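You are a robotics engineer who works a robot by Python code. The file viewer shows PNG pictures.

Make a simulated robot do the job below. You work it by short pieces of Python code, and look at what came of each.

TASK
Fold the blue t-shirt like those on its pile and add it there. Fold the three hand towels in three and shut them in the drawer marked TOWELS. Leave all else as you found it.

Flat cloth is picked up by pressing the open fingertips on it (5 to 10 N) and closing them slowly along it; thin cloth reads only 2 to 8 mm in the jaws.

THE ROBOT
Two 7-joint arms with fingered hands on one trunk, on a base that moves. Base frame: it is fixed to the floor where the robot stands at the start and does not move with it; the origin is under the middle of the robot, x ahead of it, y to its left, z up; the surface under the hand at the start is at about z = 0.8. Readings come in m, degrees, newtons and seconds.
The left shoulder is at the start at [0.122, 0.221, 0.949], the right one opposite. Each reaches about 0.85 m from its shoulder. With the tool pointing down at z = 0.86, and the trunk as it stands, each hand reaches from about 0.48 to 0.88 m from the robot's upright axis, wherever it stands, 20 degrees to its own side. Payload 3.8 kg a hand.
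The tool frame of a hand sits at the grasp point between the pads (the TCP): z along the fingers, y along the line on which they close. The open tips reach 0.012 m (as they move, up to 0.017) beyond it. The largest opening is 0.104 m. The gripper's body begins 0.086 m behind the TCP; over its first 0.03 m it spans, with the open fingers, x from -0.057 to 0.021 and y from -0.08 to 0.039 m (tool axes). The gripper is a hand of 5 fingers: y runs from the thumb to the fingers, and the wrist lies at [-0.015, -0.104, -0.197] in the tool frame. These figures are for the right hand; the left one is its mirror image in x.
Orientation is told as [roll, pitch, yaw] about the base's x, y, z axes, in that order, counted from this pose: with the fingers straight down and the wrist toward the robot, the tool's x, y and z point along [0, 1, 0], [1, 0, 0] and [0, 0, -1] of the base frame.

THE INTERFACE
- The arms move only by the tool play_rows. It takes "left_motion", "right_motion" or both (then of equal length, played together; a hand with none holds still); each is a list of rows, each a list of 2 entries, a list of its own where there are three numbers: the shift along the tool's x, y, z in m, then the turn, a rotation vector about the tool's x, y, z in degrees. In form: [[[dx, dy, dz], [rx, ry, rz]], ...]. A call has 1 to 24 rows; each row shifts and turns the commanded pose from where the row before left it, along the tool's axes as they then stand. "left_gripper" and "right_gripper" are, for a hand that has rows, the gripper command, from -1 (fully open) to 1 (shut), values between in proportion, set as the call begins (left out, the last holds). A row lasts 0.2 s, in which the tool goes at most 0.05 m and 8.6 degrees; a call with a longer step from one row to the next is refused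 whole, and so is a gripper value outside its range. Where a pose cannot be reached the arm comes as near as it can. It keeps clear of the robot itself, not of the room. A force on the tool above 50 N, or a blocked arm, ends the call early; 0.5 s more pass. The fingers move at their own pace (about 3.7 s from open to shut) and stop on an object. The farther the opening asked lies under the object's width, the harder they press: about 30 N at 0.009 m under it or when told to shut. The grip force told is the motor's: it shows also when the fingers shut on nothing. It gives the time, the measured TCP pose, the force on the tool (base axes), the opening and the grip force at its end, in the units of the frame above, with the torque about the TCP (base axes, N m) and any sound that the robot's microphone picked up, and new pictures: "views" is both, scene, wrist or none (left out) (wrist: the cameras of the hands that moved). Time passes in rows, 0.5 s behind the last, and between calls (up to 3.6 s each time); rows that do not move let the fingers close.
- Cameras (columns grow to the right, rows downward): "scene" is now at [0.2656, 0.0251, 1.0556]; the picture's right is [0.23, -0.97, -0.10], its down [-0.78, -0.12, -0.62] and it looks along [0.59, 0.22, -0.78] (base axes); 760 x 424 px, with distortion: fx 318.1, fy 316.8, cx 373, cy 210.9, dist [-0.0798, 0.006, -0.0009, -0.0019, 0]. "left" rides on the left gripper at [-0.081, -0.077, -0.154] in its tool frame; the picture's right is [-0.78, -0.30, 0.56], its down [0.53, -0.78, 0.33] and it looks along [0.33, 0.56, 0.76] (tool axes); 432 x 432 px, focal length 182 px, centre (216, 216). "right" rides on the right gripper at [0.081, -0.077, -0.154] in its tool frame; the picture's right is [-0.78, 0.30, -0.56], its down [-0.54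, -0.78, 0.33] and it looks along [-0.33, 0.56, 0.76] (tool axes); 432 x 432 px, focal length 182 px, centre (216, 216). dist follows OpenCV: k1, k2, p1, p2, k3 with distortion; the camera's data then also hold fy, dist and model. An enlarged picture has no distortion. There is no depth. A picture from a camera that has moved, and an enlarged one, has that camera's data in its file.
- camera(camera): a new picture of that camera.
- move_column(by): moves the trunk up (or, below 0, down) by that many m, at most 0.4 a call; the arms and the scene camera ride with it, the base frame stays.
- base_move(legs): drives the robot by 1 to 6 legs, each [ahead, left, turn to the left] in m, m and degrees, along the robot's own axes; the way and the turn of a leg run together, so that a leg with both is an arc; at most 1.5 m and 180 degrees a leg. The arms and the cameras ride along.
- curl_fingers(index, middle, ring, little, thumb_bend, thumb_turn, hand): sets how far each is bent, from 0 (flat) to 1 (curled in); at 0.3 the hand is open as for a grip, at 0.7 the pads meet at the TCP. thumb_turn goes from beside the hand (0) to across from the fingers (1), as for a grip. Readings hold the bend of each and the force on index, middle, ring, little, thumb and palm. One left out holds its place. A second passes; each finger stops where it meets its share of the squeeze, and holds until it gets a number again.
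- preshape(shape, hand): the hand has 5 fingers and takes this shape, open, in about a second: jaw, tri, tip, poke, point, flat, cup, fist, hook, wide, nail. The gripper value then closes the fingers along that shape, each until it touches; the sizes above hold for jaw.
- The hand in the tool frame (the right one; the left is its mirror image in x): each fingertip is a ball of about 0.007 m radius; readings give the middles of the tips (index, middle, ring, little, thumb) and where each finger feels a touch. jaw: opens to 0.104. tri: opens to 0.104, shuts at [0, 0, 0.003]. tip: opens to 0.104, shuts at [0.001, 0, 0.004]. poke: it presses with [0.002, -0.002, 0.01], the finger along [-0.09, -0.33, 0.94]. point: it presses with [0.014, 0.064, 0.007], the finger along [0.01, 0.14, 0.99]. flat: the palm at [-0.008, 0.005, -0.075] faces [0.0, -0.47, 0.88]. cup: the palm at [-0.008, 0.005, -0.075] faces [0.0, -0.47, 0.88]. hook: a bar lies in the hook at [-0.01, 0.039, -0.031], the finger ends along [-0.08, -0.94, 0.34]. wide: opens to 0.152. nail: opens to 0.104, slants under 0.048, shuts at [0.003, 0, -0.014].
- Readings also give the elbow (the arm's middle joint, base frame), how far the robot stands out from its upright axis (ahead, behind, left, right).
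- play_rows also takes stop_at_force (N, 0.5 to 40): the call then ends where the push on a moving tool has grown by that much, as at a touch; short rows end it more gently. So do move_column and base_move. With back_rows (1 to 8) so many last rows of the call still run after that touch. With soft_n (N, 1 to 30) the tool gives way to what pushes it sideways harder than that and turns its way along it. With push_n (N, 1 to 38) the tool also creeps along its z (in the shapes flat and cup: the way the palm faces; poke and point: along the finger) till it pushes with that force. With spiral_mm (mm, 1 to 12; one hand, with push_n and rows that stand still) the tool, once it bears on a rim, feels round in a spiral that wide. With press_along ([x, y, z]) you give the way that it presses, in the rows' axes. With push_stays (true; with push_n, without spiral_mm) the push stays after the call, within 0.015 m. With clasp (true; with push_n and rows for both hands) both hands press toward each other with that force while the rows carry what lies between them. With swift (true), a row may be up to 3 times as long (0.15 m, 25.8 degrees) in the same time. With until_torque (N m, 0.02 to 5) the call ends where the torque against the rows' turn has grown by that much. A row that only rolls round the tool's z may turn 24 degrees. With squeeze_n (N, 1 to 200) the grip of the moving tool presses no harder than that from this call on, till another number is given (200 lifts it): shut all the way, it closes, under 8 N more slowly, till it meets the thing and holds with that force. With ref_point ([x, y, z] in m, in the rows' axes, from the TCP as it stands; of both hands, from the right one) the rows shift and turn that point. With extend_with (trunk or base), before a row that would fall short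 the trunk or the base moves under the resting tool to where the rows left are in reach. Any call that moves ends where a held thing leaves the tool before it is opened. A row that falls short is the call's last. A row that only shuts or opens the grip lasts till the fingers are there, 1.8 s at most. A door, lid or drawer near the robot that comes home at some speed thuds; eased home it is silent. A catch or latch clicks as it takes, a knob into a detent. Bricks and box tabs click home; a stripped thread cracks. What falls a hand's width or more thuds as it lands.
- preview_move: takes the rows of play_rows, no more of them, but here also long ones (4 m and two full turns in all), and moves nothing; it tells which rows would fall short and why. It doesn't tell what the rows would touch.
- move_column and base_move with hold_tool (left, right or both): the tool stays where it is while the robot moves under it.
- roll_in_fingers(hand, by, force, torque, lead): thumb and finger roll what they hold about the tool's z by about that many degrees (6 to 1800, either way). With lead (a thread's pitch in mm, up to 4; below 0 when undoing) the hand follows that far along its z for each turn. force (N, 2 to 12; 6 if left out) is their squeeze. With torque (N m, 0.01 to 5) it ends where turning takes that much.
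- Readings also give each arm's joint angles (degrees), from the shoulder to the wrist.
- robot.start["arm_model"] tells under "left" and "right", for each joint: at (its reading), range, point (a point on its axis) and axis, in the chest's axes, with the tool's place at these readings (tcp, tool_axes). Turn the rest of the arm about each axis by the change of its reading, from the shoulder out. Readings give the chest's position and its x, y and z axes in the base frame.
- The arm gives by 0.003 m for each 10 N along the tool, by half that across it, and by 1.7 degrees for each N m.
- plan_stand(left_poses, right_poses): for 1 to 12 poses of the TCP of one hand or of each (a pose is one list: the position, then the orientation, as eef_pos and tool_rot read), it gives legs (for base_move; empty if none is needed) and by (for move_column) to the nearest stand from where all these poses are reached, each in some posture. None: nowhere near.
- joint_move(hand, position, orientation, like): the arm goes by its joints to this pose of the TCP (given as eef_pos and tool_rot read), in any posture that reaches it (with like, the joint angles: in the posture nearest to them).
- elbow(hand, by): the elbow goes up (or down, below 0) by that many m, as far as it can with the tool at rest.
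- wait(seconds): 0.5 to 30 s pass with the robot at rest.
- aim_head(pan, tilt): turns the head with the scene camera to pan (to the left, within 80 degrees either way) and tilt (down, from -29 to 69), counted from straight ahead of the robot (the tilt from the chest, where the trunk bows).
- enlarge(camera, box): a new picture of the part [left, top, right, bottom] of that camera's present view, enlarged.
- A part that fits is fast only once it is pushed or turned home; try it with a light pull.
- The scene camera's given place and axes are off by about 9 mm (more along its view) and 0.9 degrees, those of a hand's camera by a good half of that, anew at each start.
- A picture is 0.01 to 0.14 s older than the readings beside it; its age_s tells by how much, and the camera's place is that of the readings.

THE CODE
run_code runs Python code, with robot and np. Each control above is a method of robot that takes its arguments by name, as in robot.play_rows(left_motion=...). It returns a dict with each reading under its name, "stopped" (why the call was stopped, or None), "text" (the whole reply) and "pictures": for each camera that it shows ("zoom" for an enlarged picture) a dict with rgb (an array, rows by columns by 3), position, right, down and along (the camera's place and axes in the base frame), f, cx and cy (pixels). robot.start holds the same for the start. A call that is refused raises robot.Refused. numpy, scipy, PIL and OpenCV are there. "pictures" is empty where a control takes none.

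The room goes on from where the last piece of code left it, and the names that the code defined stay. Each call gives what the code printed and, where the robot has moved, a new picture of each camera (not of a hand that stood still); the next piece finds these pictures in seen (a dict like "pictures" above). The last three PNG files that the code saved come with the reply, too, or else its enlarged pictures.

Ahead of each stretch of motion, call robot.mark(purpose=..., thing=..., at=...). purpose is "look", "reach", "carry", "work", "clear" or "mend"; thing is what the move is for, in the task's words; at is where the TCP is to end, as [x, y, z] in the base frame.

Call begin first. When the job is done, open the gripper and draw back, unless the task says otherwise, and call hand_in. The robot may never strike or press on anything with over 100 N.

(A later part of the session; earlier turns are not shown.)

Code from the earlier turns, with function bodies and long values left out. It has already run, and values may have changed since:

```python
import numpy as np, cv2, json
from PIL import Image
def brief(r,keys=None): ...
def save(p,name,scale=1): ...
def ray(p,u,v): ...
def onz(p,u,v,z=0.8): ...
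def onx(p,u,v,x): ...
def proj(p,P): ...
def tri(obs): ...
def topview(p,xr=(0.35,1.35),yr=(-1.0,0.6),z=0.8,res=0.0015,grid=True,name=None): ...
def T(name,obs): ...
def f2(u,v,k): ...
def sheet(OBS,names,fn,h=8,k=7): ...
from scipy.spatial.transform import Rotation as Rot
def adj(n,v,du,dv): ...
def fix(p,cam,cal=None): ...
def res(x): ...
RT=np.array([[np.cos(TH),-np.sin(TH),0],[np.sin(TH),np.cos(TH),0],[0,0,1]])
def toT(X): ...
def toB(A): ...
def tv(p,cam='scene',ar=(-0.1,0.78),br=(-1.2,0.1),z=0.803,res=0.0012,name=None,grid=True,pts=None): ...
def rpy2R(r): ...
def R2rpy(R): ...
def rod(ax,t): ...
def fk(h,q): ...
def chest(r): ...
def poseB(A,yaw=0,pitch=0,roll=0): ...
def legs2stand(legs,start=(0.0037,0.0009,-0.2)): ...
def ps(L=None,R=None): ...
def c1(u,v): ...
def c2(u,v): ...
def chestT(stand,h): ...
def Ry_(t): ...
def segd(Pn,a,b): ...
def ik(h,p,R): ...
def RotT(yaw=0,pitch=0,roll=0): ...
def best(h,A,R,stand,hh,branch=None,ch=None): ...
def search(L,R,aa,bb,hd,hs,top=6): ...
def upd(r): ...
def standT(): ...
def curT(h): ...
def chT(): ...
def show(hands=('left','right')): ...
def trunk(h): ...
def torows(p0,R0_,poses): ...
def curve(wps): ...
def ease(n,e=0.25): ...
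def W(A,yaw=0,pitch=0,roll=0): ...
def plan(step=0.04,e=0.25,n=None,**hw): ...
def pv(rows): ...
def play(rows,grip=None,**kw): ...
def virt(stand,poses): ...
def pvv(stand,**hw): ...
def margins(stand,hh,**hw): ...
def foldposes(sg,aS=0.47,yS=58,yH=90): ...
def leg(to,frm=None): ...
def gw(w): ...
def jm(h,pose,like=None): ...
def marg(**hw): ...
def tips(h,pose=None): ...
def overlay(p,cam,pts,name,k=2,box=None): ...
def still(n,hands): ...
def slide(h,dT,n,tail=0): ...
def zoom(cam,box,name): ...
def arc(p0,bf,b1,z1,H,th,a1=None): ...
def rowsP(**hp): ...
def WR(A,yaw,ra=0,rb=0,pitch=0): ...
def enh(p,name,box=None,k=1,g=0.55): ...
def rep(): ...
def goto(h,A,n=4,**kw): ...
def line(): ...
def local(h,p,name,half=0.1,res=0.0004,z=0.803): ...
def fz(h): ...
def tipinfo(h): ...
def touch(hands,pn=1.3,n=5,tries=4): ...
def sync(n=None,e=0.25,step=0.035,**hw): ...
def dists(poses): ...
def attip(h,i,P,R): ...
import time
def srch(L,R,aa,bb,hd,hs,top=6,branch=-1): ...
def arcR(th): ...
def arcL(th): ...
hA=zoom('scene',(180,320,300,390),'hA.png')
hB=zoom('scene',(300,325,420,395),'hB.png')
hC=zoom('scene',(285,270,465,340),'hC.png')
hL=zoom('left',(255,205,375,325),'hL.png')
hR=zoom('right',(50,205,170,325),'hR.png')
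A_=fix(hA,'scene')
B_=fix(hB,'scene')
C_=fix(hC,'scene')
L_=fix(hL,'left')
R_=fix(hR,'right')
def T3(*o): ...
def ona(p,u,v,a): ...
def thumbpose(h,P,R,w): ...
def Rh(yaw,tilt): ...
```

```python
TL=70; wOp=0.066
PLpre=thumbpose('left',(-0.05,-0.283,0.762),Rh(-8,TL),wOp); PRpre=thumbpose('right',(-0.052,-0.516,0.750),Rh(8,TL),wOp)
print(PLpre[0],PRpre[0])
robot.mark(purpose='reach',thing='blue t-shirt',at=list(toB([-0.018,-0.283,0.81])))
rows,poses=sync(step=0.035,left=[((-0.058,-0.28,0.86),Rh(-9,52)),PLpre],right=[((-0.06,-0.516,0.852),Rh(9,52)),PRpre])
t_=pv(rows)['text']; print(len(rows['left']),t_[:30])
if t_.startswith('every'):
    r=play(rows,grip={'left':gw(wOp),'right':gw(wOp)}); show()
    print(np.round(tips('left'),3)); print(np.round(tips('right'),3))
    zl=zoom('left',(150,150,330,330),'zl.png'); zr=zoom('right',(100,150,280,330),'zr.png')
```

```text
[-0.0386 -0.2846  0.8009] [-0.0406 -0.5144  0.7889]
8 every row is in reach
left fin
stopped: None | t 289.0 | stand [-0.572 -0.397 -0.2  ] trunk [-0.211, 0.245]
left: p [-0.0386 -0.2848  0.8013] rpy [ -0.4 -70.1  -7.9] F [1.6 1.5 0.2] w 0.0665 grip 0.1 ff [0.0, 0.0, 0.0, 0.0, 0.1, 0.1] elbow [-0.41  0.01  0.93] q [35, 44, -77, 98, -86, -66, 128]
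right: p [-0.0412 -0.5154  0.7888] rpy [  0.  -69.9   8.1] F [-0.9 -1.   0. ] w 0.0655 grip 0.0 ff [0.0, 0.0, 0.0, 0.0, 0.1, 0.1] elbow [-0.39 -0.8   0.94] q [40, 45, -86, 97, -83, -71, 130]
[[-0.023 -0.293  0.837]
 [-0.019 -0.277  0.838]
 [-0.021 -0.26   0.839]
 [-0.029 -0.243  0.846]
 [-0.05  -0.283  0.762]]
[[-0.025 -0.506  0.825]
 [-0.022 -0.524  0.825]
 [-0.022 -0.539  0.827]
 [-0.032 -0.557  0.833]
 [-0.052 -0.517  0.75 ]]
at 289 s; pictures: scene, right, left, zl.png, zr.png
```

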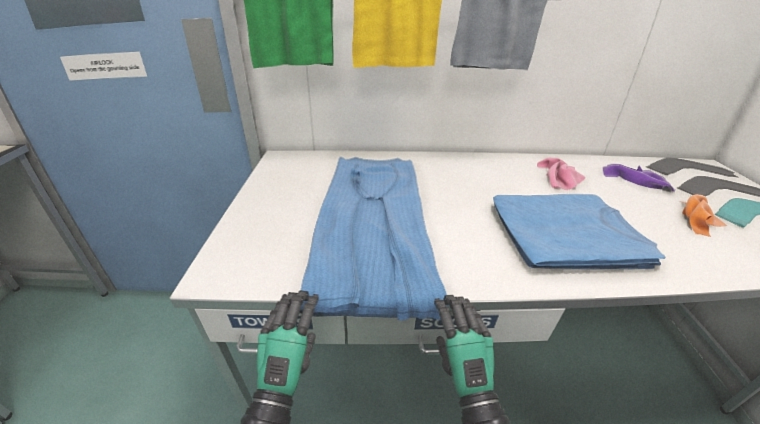

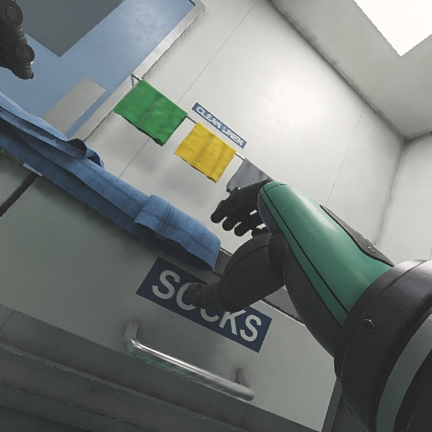

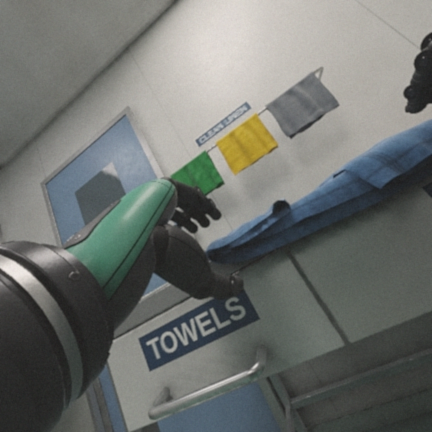

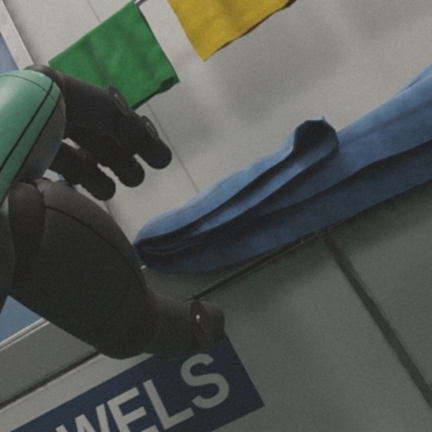

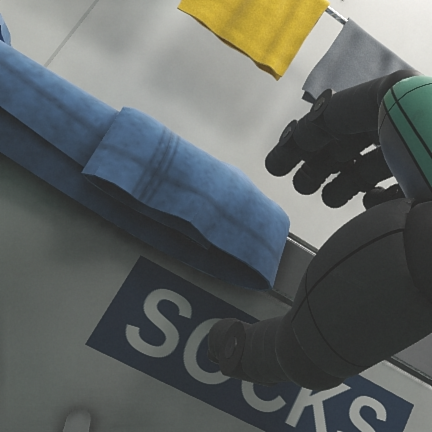

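```python
L2=fix(zl,'left'); R2=fix(zr,'right')
print('right corner',T3((R_,333,362),(R2,273,289)),T3((C_,684,271),(R2,273,289)))
print('right flap tip',T3((R_,152,244),(R2,81,174)))
print('left corner',T3((L_,96,319),(L2,134,246)))
for a in(-0.005,-0.015,-0.025): print(a,'R bottom',ona(R2,235,284,a),ona(R2,150,247,a),' L bottom',ona(L2,200,271,a),ona(L2,260,254,a))
print('table top edge R',ona(R2,310,246,0),'under',ona(R2,285,298,0))
for nm,q,h in(('zl2.png',L2,'left'),('zr2.png',R2,'right')):
    im=(np.clip(q['rgb']/255*1.8,0,1)**0.8*255).astype(np.uint8).copy()
    b0=-0.283 if h=='left' else -0.516
    for P,c in [(tips(h)[4],(255,0,0)),(tips(h)[0],(255,0,0)),((0,b0,0.8),(0,255,0)),((0,b0,0.77),(0,255,0)),((-0.01,b0,0.75 if h=='right' else 0.762),(255,255,0))]:
        u,v=proj(q,toB(P))[0]; cv2.circle(im,(int(u),int(v)),3,c,-1)
    Image.fromarray(cv2.resize(im,None,fx=1.6,fy=1.6)).save(nm)
```

```text
right corner (array([-0.0249, -0.5365,  0.7699]), [0.0016, 0.0016]) (array([-0.02  , -0.5388,  0.7698]), [0.0021, 0.0021])
right flap tip (array([-0.0286, -0.4397,  0.7733]), [0.0027, 0.0027])
left corner (array([-0.0225, -0.2579,  0.8006]), [0.0012, 0.0012])
-0.005 R bottom [-0.005  -0.5231  0.7631] [-0.005  -0.4779  0.7596]  L bottom [-0.005  -0.2775  0.7755] [-0.005  -0.3075  0.7687]
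-0.015 R bottom [-0.015  -0.5204  0.7634] [-0.015  -0.4772  0.7601]  L bottom [-0.015  -0.2801  0.7754] [-0.015  -0.3087  0.7689]
-0.025 R bottom [-0.025  -0.5176  0.7637] [-0.025  -0.4765  0.7606]  L bottom [-0.025  -0.2828  0.7752] [-0.025  -0.31    0.7691]
table top edge R [ 0.     -0.5517  0.7989] under [ 0.     -0.5521  0.7687]
at 289 s; pictures: zl2.png, zr2.png
```

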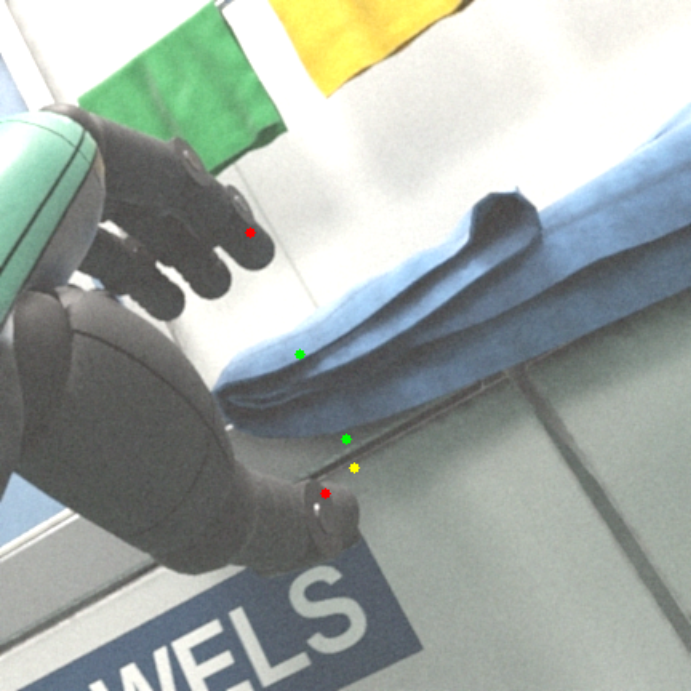

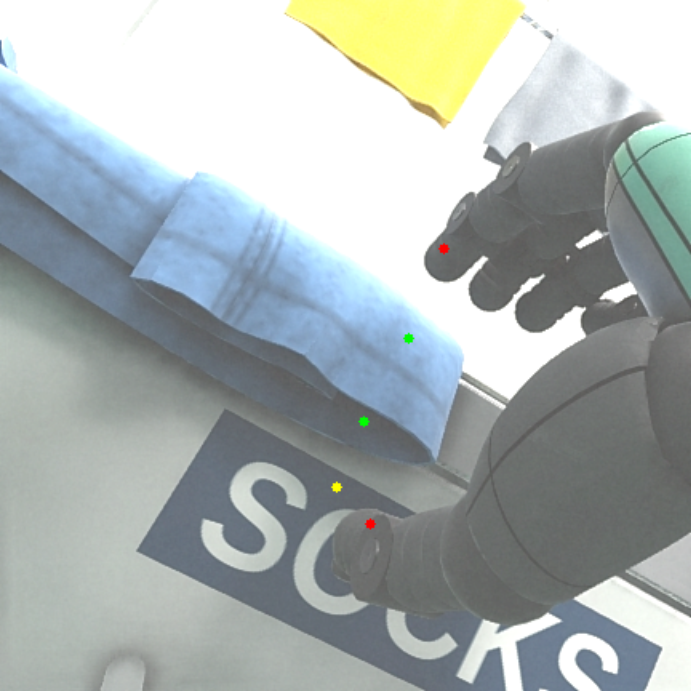

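```python
RLs,RRs=Rh(-8,TL),Rh(8,TL)
tl_=[(-0.036,0.762),(-0.021,0.762),(-0.0105,0.764),(-0.0105,0.773),(-0.012,0.781),(-0.0135,0.787)]
tr_=[(-0.037,0.750),(-0.021,0.750),(-0.009,0.753),(-0.010,0.764),(-0.013,0.774),(-0.017,0.783)]
PL=[thumbpose('left',(a,-0.283,z),RLs,wOp) for a,z in tl_]; PR=[thumbpose('right',(a,-0.516,z),RRs,wOp) for a,z in tr_]
r=play(rowsP(left=PL,right=PR),stop_at_force=5); show()
print(np.round(tips('left')[[0,4]],3)); print(np.round(tips('right')[[0,4]],3))
zl=zoom('left',(150,150,330,330),'zl.png'); zr=zoom('right',(100,150,280,330),'zr.png'); enh(zl,'zl.png',k=1.5); enh(zr,'zr.png',k=1.5,g=0.7)
```

```text
stopped: None | t 292.4 | stand [-0.572 -0.397 -0.2  ] trunk [-0.211, 0.245]
left: p [-0.0025 -0.2841  0.8253] rpy [  0.9 -69.9  -8.6] F [1.5 1.4 0.1] w 0.0665 grip 0.0 ff [0.1, 0.0, 0.0, 0.0, 0.1, 0.1] elbow [-0.4   0.    0.93] q [38, 43, -74, 98, -82, -61, 125]
right: p [-0.0052 -0.5143  0.8226] rpy [ -0.2 -70.1   8. ] F [-0.8 -0.8  0.1] w 0.0656 grip 0.1 ff [0.1, 0.1, 0.0, 0.0, 0.1, 0.0] elbow [-0.38 -0.8   0.95] q [43, 45, -82, 98, -79, -66, 127]
[[ 0.014 -0.293  0.861]
 [-0.014 -0.282  0.786]]
[[ 0.011 -0.505  0.859]
 [-0.016 -0.516  0.784]]
at 293 s; pictures: scene, right, left, zl.png, zr.png
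```

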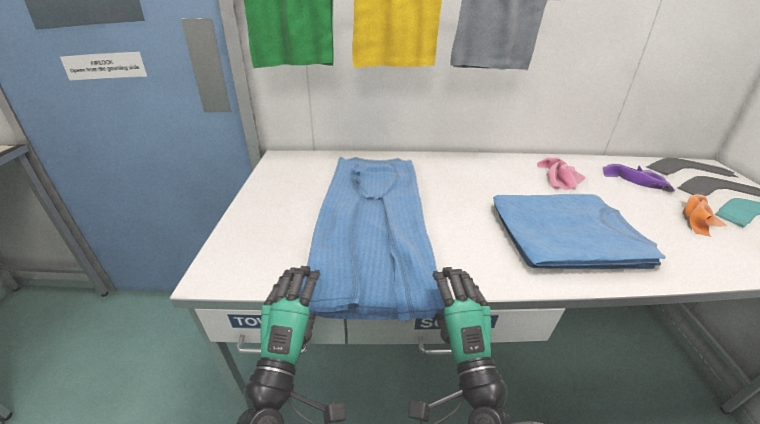

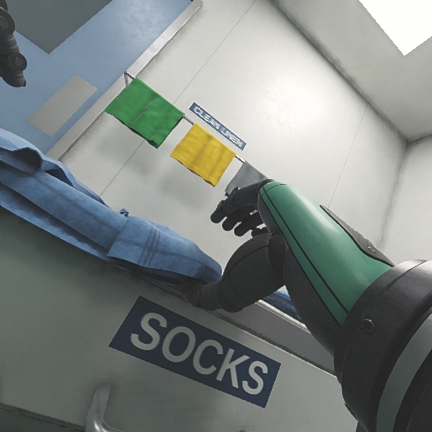

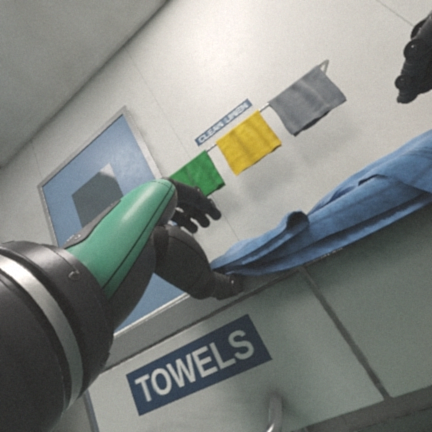

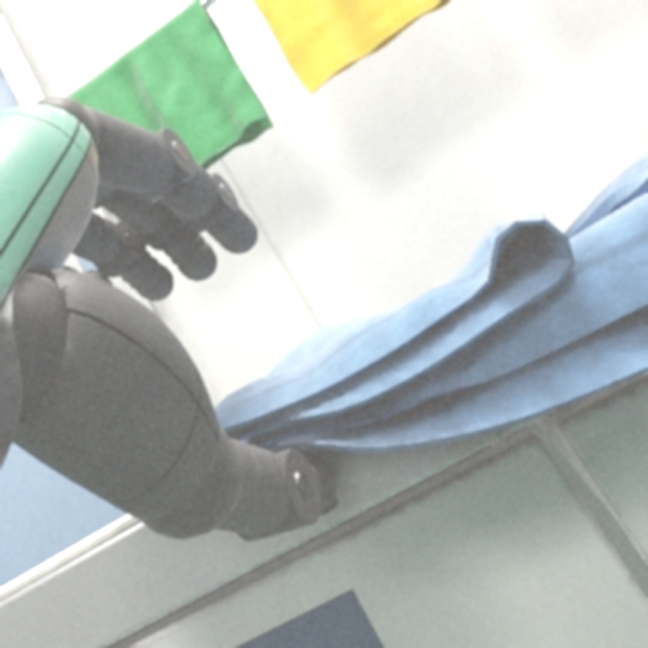

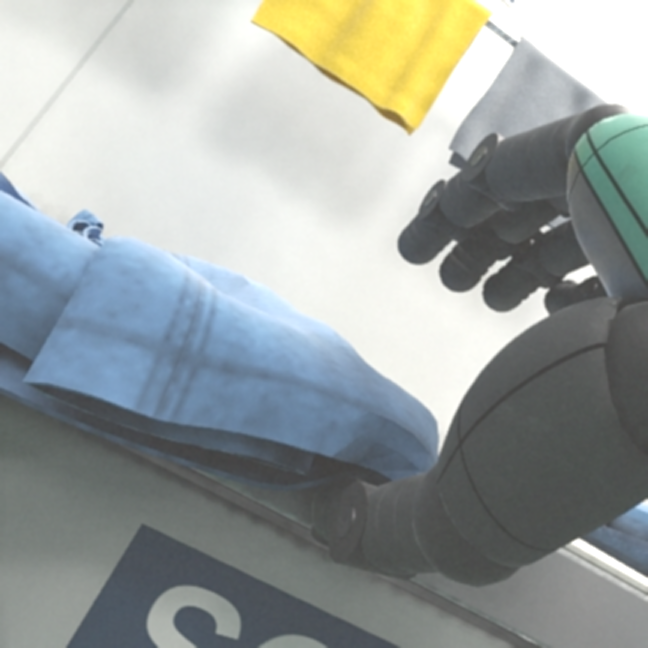

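```python
rows={'left':slide('left',np.array([-0.0135,-0.2825,0.814])-curT('left')[0],10,4),'right':slide('right',np.array([-0.024,-0.5165,0.814])-curT('right')[0],10,4)}
r=play(rows,grip={'left':1,'right':1},squeeze_n=18); show(); tipinfo('left'); tipinfo('right')
zl=zoom('left',(150,170,310,330),'zl.png'); zr=zoom('right',(120,170,280,330),'zr.png'); enh(zl,'zl.png',k=1.5); enh(zr,'zr.png',k=1.5,g=0.7)
```

```text
stopped: None | t 295.9 | stand [-0.572 -0.397 -0.2  ] trunk [-0.211, 0.245]
left: p [-0.0133 -0.2828  0.8147] rpy [  0.9 -70.   -8.6] F [1.8 1.1 0.5] w 0.0 grip 17.8 ff [0.0, 0.1, 0.1, 0.0, 0.0, 0.0] elbow [-0.4   0.    0.93] q [36, 43, -75, 97, -84, -63, 126]
right: p [-0.0243 -0.5168  0.8131] rpy [  0.  -70.2   7.9] F [-0.5 -0.7  0.3] w 0.0 grip 17.4 ff [0.0, 0.0, 0.0, 0.1, 0.0, 0.0] elbow [-0.39 -0.81  0.94] q [41, 46, -82, 99, -81, -68, 128]
   tips [[-0.0057, 0.0043, 0.0053], [0.0104, 0.0045, 0.0045], [-0.0011, -0.0108, 0.0046]] z [0.8169 0.8174 0.803 ]
   tips [[0.0027, 0.0048, 0.0039], [-0.0121, 0.0005, 0.0039], [-0.0014, -0.008, 0.0039]] z [0.8163 0.8122 0.8043]
at 297 s; pictures: scene, right, left, zl.png, zr.png
```

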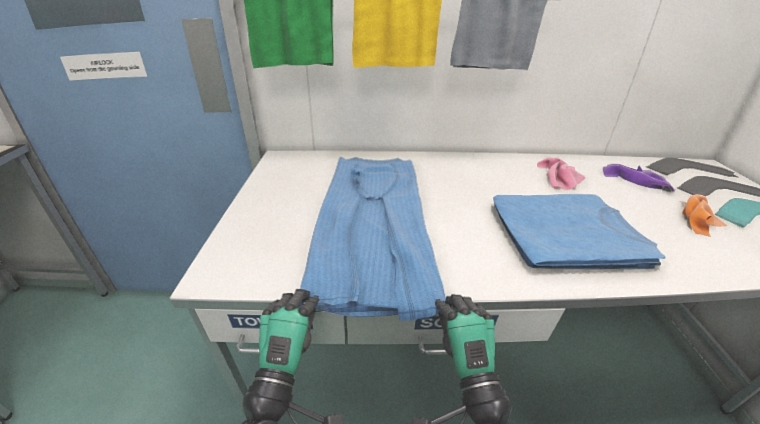

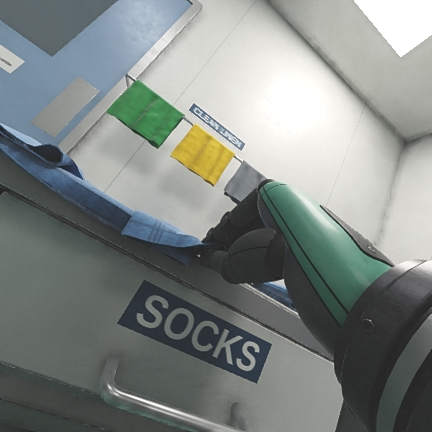

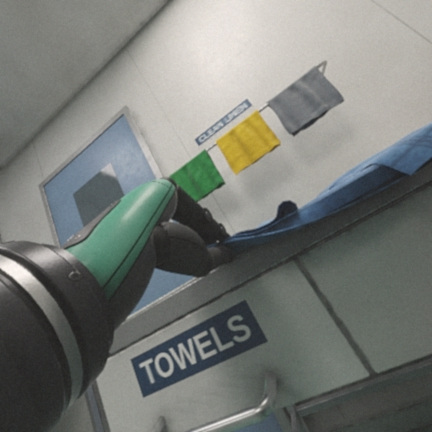

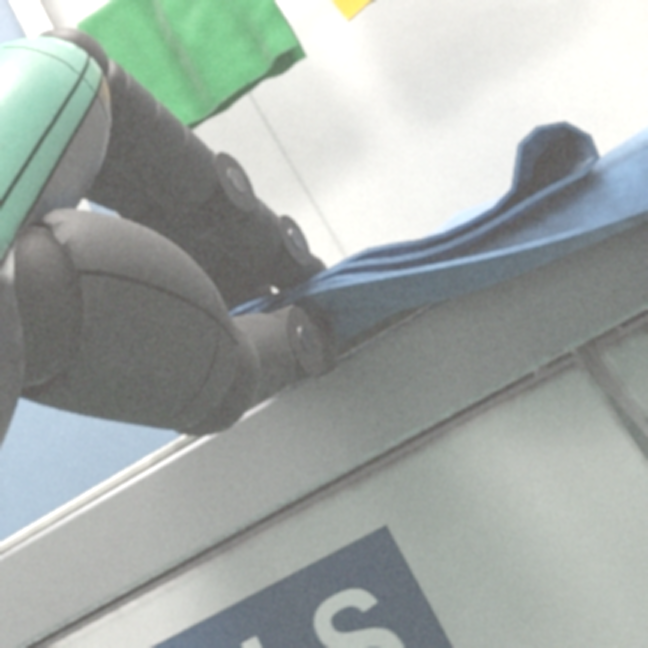

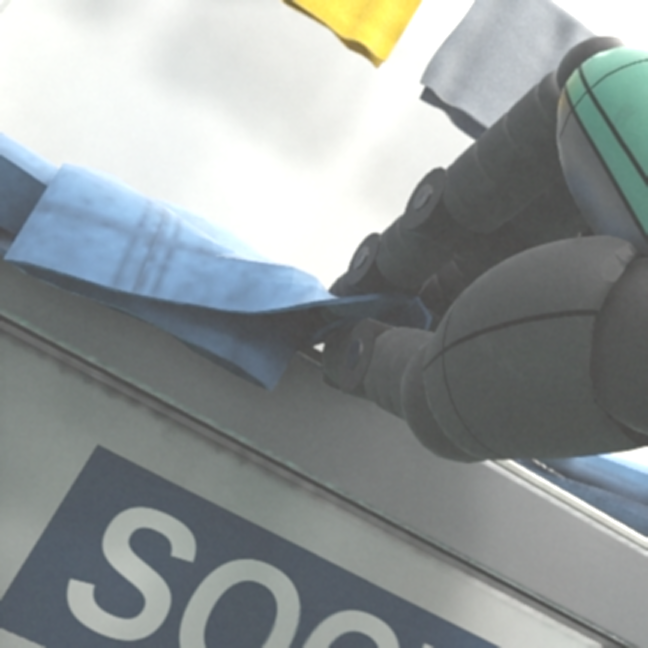

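```python
zr=zoom('right',(165,220,240,295),'zr.png'); enh(zr,'zr.png',k=1.8,g=0.6)
zs=zoom('scene',(385,280,485,340),'zs.png')
```

```text
at 297 s; pictures: zr.png, zs.png
```

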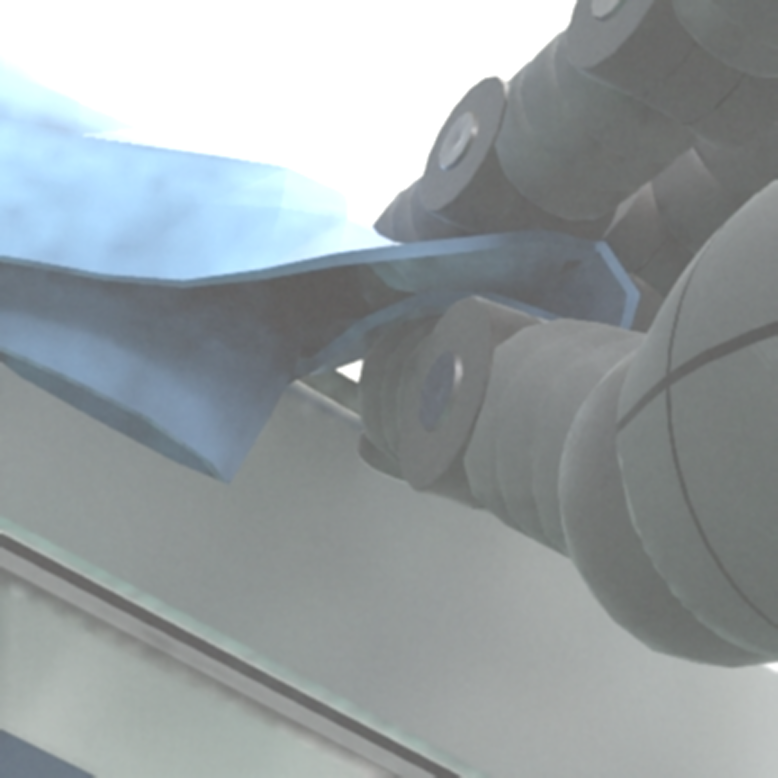

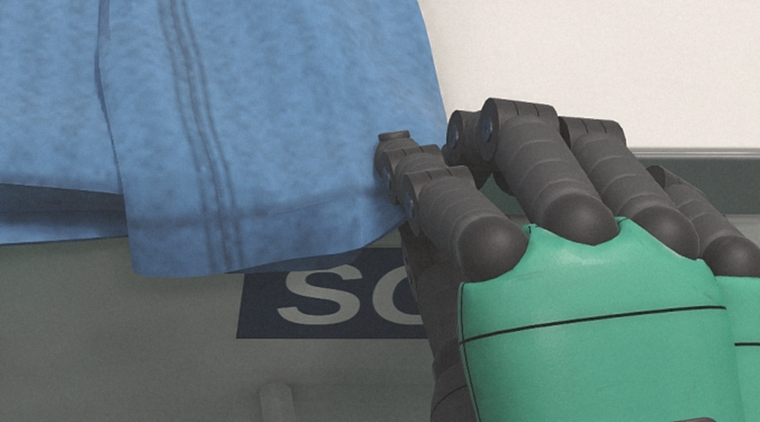

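```python
robot.mark(purpose='work',thing='blue t-shirt',at=list(toB([0.48,-0.283,0.84])))
rows,poses=sync(step=0.028,left=[((-0.016,-0.2815,0.92),Rh(-8,48)),((-0.018,-0.281,1.04),Rh(-8,25))],right=[((-0.025,-0.518,0.92),Rh(8,48)),((-0.025,-0.518,1.04),Rh(8,25))])
t_=pv(rows)['text']; print(len(rows['left']),t_[:30])
if t_.startswith('every'):
    r=play(rows); show(); tipinfo('left'); tipinfo('right')
    p=robot.camera(camera='scene')['pictures']['scene']; tv(p,ar=(-0.1,0.72),br=(-0.95,0.0),name='top.png')
```

```text
9 every row is in reach
left fin
stopped: None | t 298.8 | stand [-0.572 -0.397 -0.2  ] trunk [-0.211, 0.245]
left: p [-0.0178 -0.2803  1.0402] rpy [ -0.3 -25.   -8. ] F [ 0.5  0.6 -0.4] w 0.0 grip 18.9 ff [0.0, 0.1, 0.0, 0.0, 0.0, 0.0] elbow [-0.33  0.04  1.06] q [75, 52, -56, 126, 33, -76, 58]
right: p [-0.0248 -0.5185  1.0404] rpy [ -0.  -25.    7.8] F [-0.1  0.2  0. ] w 0.0 grip 17.8 ff [0.0, 0.0, 0.1, 0.0, 0.1, 0.0] elbow [-0.33 -0.84  1.09] q [81, 56, -62, 128, 35, -75, 62]
   tips [[-0.0057, 0.0043, 0.0053], [0.0104, 0.0045, 0.0045], [-0.0011, -0.0108, 0.0046]] z [1.0372 1.038  1.0315]
   tips [[0.0047, 0.0052, 0.0057], [-0.0121, 0.0005, 0.0039], [-0.0013, -0.0078, 0.0043]] z [1.0374 1.0371 1.0332]
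at 299 s; pictures: scene, right, left, top.png
```

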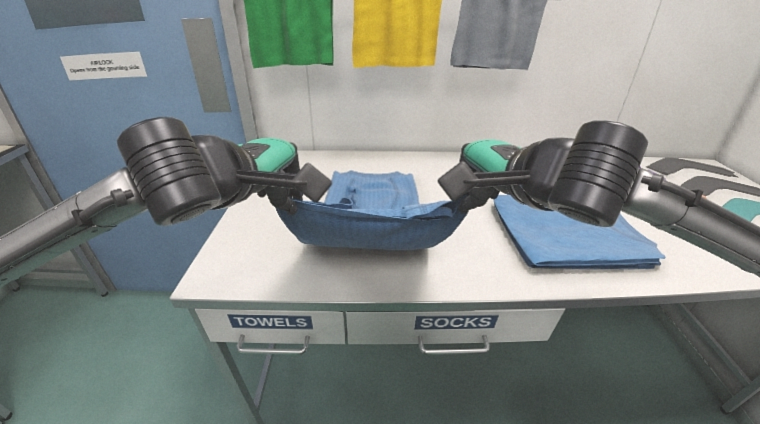

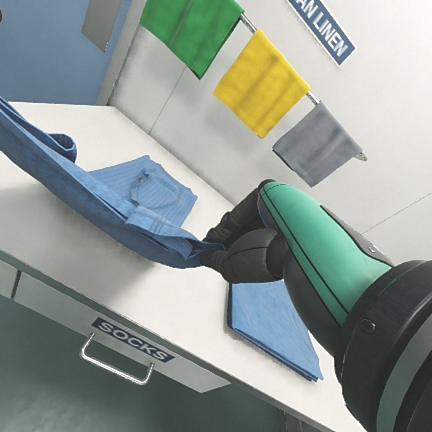

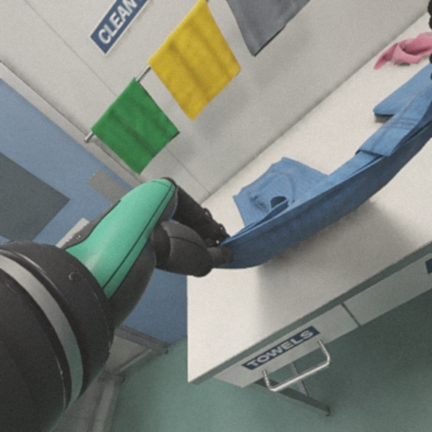

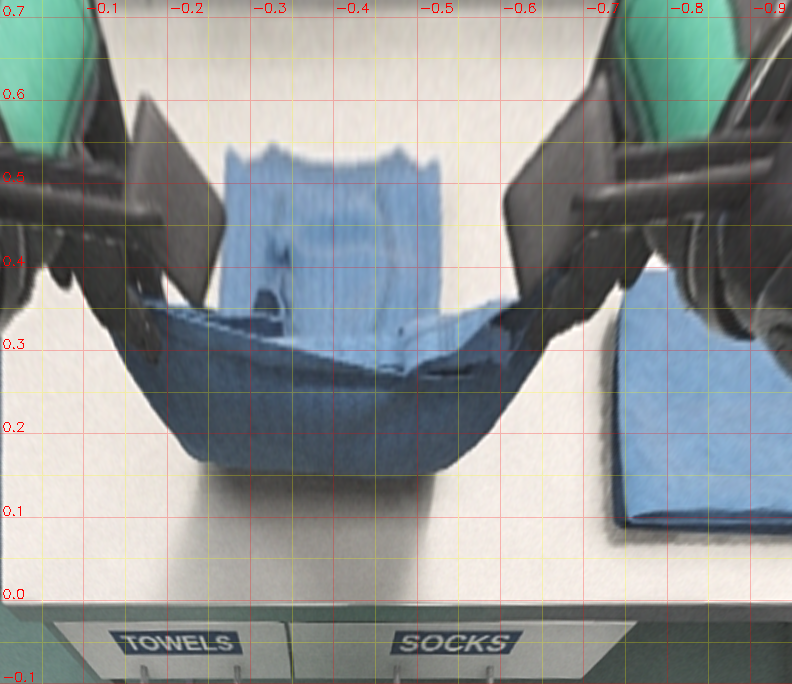

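```python
S3=(-0.293,-0.399,0)
for hh in(0.03,0.05): margins(S3,hh,left=[((0.262,-0.281,1.04),Rh(-8,25)),((0.40,-0.285,0.93),Rh(-8,12)),((0.505,-0.288,0.84),Rh(-8,0)),((0.505,-0.288,0.84),Rh(-8,8)),((0.53,-0.288,0.86),Rh(-8,15))])
r=upd(robot.base_move(legs=[leg(S3)])); print(r['stopped'])
show()
```

```text
left [(29, 0.34), (48, 0.47), (18, 0.6), (45, 0.57), (42, 0.58)]
left [(27, 0.34), (51, 0.47), (10, 0.61), (37, 0.58), (33, 0.59)]
None
stopped: None | t 302.2 | stand [-0.302 -0.397  0.2  ] trunk [-0.211, 0.245]
left: p [ 0.2531 -0.2774  1.0411] rpy [ -0.3 -25.1  -7.7] F [ 0.   0.6 -0.6] w 0.0 grip 17.9 ff [0.0, 0.0, 0.0, 0.0, 0.0, 0.0] elbow [-0.06  0.04  1.06] q [75, 52, -56, 126, 33, -76, 58]
right: p [ 0.2465 -0.5151  1.0411] rpy [ -0.  -25.2   8.1] F [-0.3 -0.   0.2] w 0.0 grip 18.2 ff [0.1, 0.0, 0.0, 0.1, 0.1, 0.1] elbow [-0.06 -0.84  1.09] q [81, 56, -62, 129, 35, -74, 62]
at 302 s; pictures: scene, right, left
```

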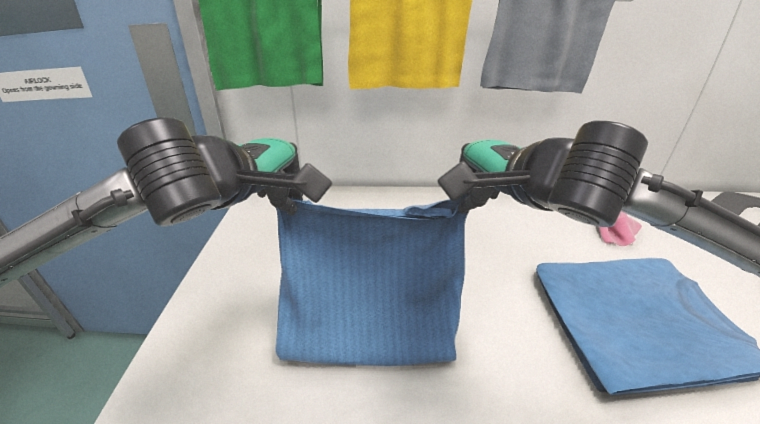

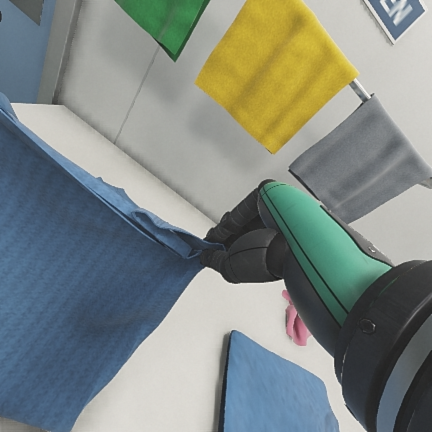

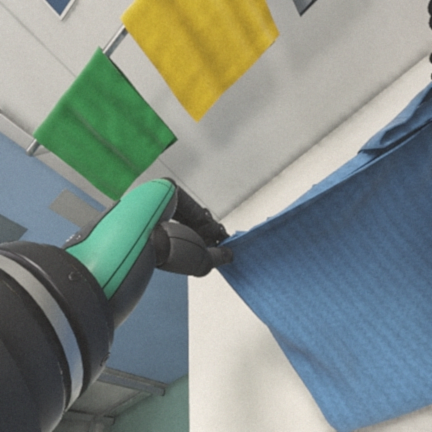

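```python
r=upd(robot.move_column(by=-0.12,hold_tool='both')); print(r['stopped']); show()
p=robot.camera(camera='scene')['pictures']['scene']; tv(p,ar=(-0.1,0.72),br=(-0.95,0.0),name='top0.png')
Lw=[((0.36,-0.283,0.965),Rh(-8,17)),((0.465,-0.286,0.875),Rh(-8,8))]; Rw=[((0.352,-0.519,0.965),Rh(8,17)),((0.455,-0.522,0.875),Rh(8,8))]
marg(left=Lw+[((0.505,-0.288,0.84),Rh(-8,5))],right=Rw+[((0.495,-0.524,0.84),Rh(8,5))])
rows,poses=sync(step=0.03,left=Lw,right=Rw)
t_=pv(rows)['text']; print(len(rows['left']),t_[:30])
```

```text
None
stopped: None | t 305.5 | stand [-0.302 -0.397  0.2  ] trunk [-0.091, 0.365]
left: p [ 0.2538 -0.2772  1.0414] rpy [ -0.4 -25.   -7.8] F [ 0.4  0.9 -0.5] w 0.0 grip 18.6 ff [0.0, 0.0, 0.0, 0.0, 0.0, 0.1] elbow [0.03 0.02 0.98] q [100, 45, -43, 126, 50, -96, 52]
right: p [ 0.2477 -0.5156  1.0419] rpy [ -0.1 -25.2   7.9] F [-0.4 -0.1  0.3] w 0.0 grip 17.8 ff [0.1, 0.0, 0.0, 0.0, 0.0, 0.0] elbow [ 0.02 -0.82  0.99] q [105, 50, -48, 128, 54, -94, 56]
left [(45, 0.43), (52, 0.54), (31, 0.59)]
right [(45, 0.42), (54, 0.53), (46, 0.57)]
9 every row is in reach
left fin
at 306 s; pictures: scene, top0.png
```

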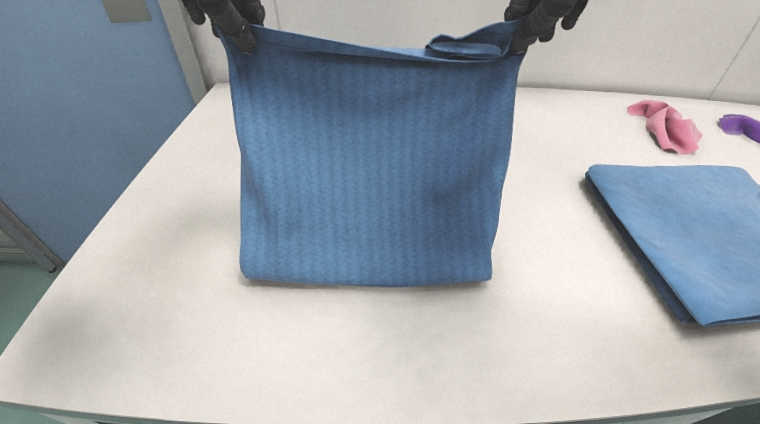

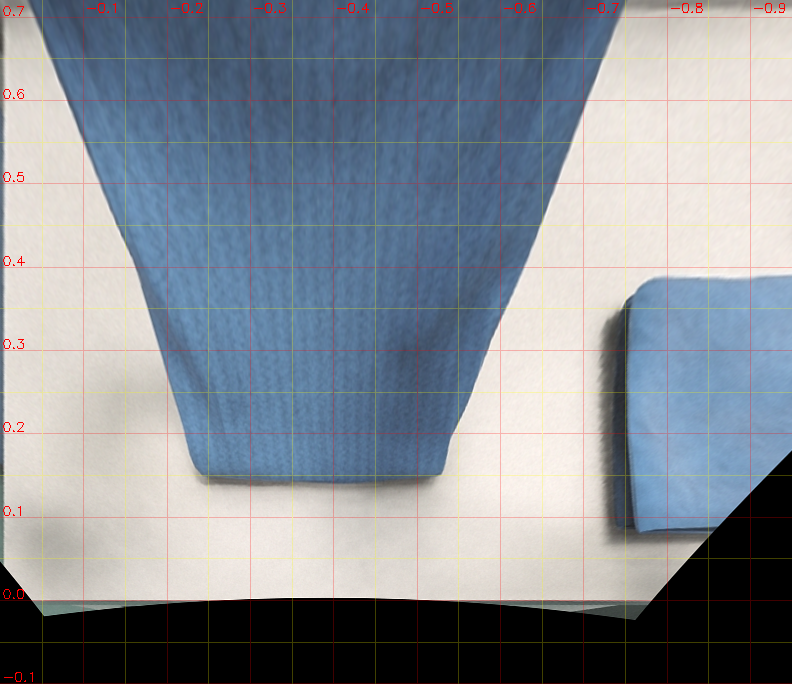

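```python
r=play(rows); show()
p=robot.camera(camera='scene')['pictures']['scene']; tv(p,ar=(-0.1,0.72),br=(-0.95,0.0),name='top.png')
pl=robot.camera(camera='left')['pictures']['left']; pr=robot.camera(camera='right')['pictures']['right']
local('left',pl,'ll.png',half=0.13,res=0.0005,z=0.808); local('right',pr,'lr.png',half=0.13,res=0.0005,z=0.808);
```

```text
stopped: None | t 308.3 | stand [-0.302 -0.397  0.2  ] trunk [-0.091, 0.365]
left: p [ 0.4658 -0.2851  0.8735] rpy [ 0.1 -8.2 -8. ] F [-0.2  0.  -0.3] w 0.0 grip 18.3 ff [0.0, 0.0, 0.0, 0.0, 0.1, 0.0] elbow [ 0.08 -0.08  0.94] q [97, 23, -56, 70, 45, -72, 30]
right: p [ 0.4548 -0.5207  0.873 ] rpy [ 0.3 -8.1  8.3] F [-0.1  0.   0. ] w 0.0 grip 17.9 ff [0.0, 0.1, 0.0, 0.0, 0.1, 0.1] elbow [ 0.07 -0.74  0.95] q [98, 30, -60, 76, 50, -71, 32]
at 309 s; pictures: scene, right, left, top.png, ll.png, lr.png
```

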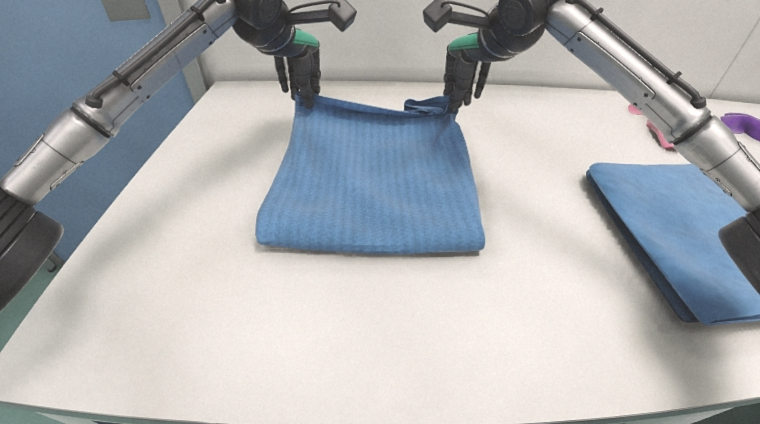

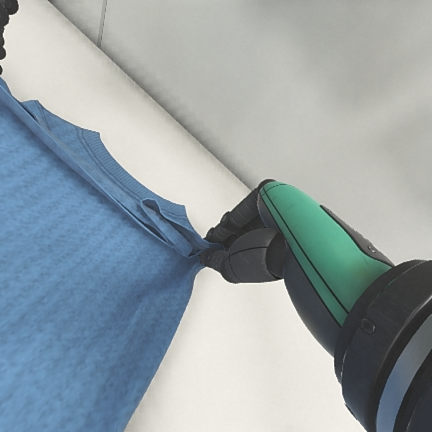

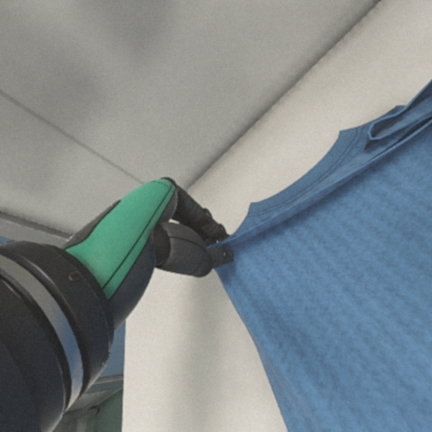

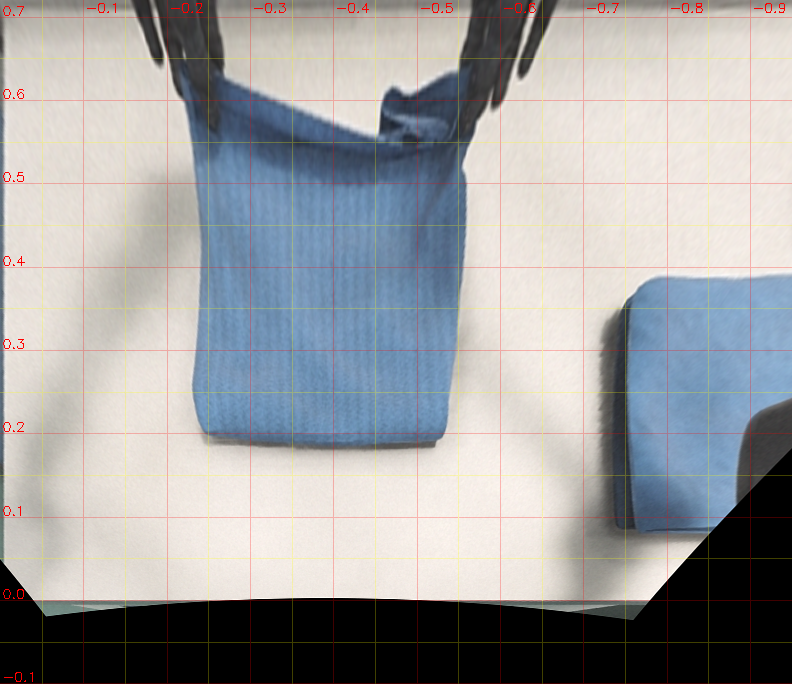

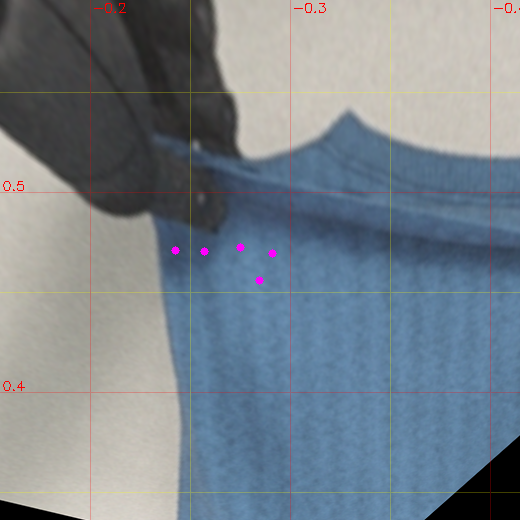

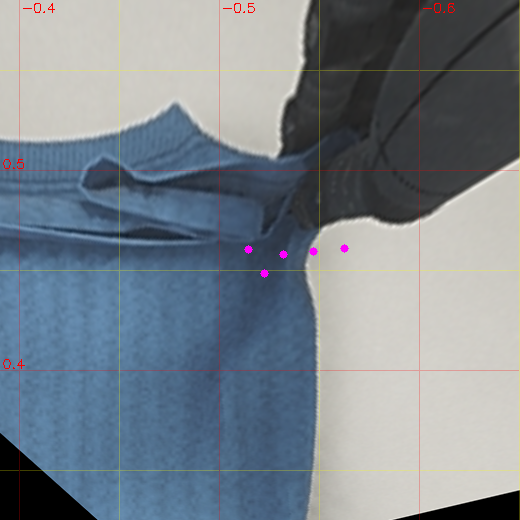

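```python
def RH(yaw,tilt=0,ra=0): return Rot.from_euler('x',ra,degrees=True).as_matrix()@Rh(yaw,tilt)
t0=time.time()
Lq=[((0.205,-0.515,0.82),RH(-130,-14)),((0.44,-0.62,0.825),RH(-55,-10)),((0.35,-0.75,1.15),RH(-80,25)),((0.315,-1.06,1.18),RH(-80,50)),((0.315,-0.755,0.865),RH(-80,50))]
for yr in(50,65):
    Rq=[((0.21,-0.62,0.82),RH(yr-5,18)),((0.13,-0.75,1.15),RH(yr,10,-15)),((0.10,-1.06,1.18),RH(yr,10,-25)),((0.10,-0.755,0.865),RH(yr,0,-40))]
    print(yr); srch(Lq,Rq,[-0.33,-0.29,-0.26],[-0.48,-0.53],[-20,-30,-40,-50],[0.05,0.1,0.15,0.2],top=8)
print(time.time()-t0)
```

```text
50
   (23, -0.26, -0.53, -40, 0.15, [33, 61, 60, 30, 23, 32, 36, 29, 36])
   (20, -0.26, -0.53, -40, 0.2, [44, 65, 63, 20, 32, 29, 47, 35, 36])
   (18, -0.26, -0.53, -40, 0.1, [24, 54, 55, 36, 18, 34, 28, 23, 31])
   (10, -0.29, -0.53, -40, 0.15, [43, 61, 59, 10, 25, 27, 41, 14, 33])
   (6, -0.26, -0.53, -40, 0.05, [17, 49, 46, 37, 20, 35, 28, 6, 17])
   (5, -0.26, -0.53, -50, 0.2, [35, 68, 63, 56, 32, 16, 34, 5, 25])
   (3, -0.29, -0.53, -40, 0.1, [34, 55, 53, 17, 24, 30, 37, 3, 33])
   (1, -0.29, -0.53, -40, 0.2, [54, 39, 62, 1, 32, 23, 42, 20, 32])
65
   (7, -0.26, -0.53, -40, 0.2, [44, 65, 63, 20, 32, 24, 42, 7, 34])
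   (1, -0.26, -0.53, -40, 0.15, [33, 61, 60, 30, 23, 28, 38, 1, 34])
   (-1, -0.26, -0.53, -30, 0.05, [27, 51, 48, -1, 22, 48, 26, 3, 21])
3.7579946517944336
at 309 s; pictures: none, as the robot has not moved
```

```python
Lw=[((0.497,-0.287,0.836),Rh(-8,3))]; Rw=[((0.486,-0.521,0.836),Rh(8,3))]
rows,poses=sync(step=0.014,left=Lw,right=Rw)
t_=pv(rows)['text']; print(len(rows['left']),t_[:30])
if t_.startswith('every'):
    r=play(rows); show()
    pl=robot.camera(camera='left')['pictures']['left']; pr=robot.camera(camera='right')['pictures']['right']
    p=robot.camera(camera='scene')['pictures']['scene']; tv(p,ar=(0.0,0.72),br=(-0.75,-0.1),z=0.815,name='top.png')
    zl=zoom('left',(170,170,330,330),'zl.png'); zr=zoom('right',(100,170,260,330),'zr.png')
```

```text
4 every row is in reach
left fin
stopped: None | t 309.8 | stand [-0.302 -0.397  0.2  ] trunk [-0.091, 0.365]
left: p [ 0.4966 -0.2874  0.8369] rpy [ 0.1 -2.8 -7.8] F [-0.4 -0.   0. ] w 0.0 grip 17.7 ff [0.0, 0.0, 0.1, 0.0, 0.0, 0.0] elbow [ 0.09 -0.13  0.95] q [99, 14, -57, 50, 47, -69, 22]
right: p [ 0.486  -0.5213  0.8367] rpy [-0.1 -2.8  8. ] F [-0.2 -0.4  0. ] w 0.0 grip 17.8 ff [0.1, 0.0, 0.0, 0.0, 0.0, 0.0] elbow [ 0.09 -0.7   0.95] q [99, 21, -61, 58, 52, -69, 25]
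at 311 s; pictures: scene, right, left, top.png, zl.png, zr.png
```

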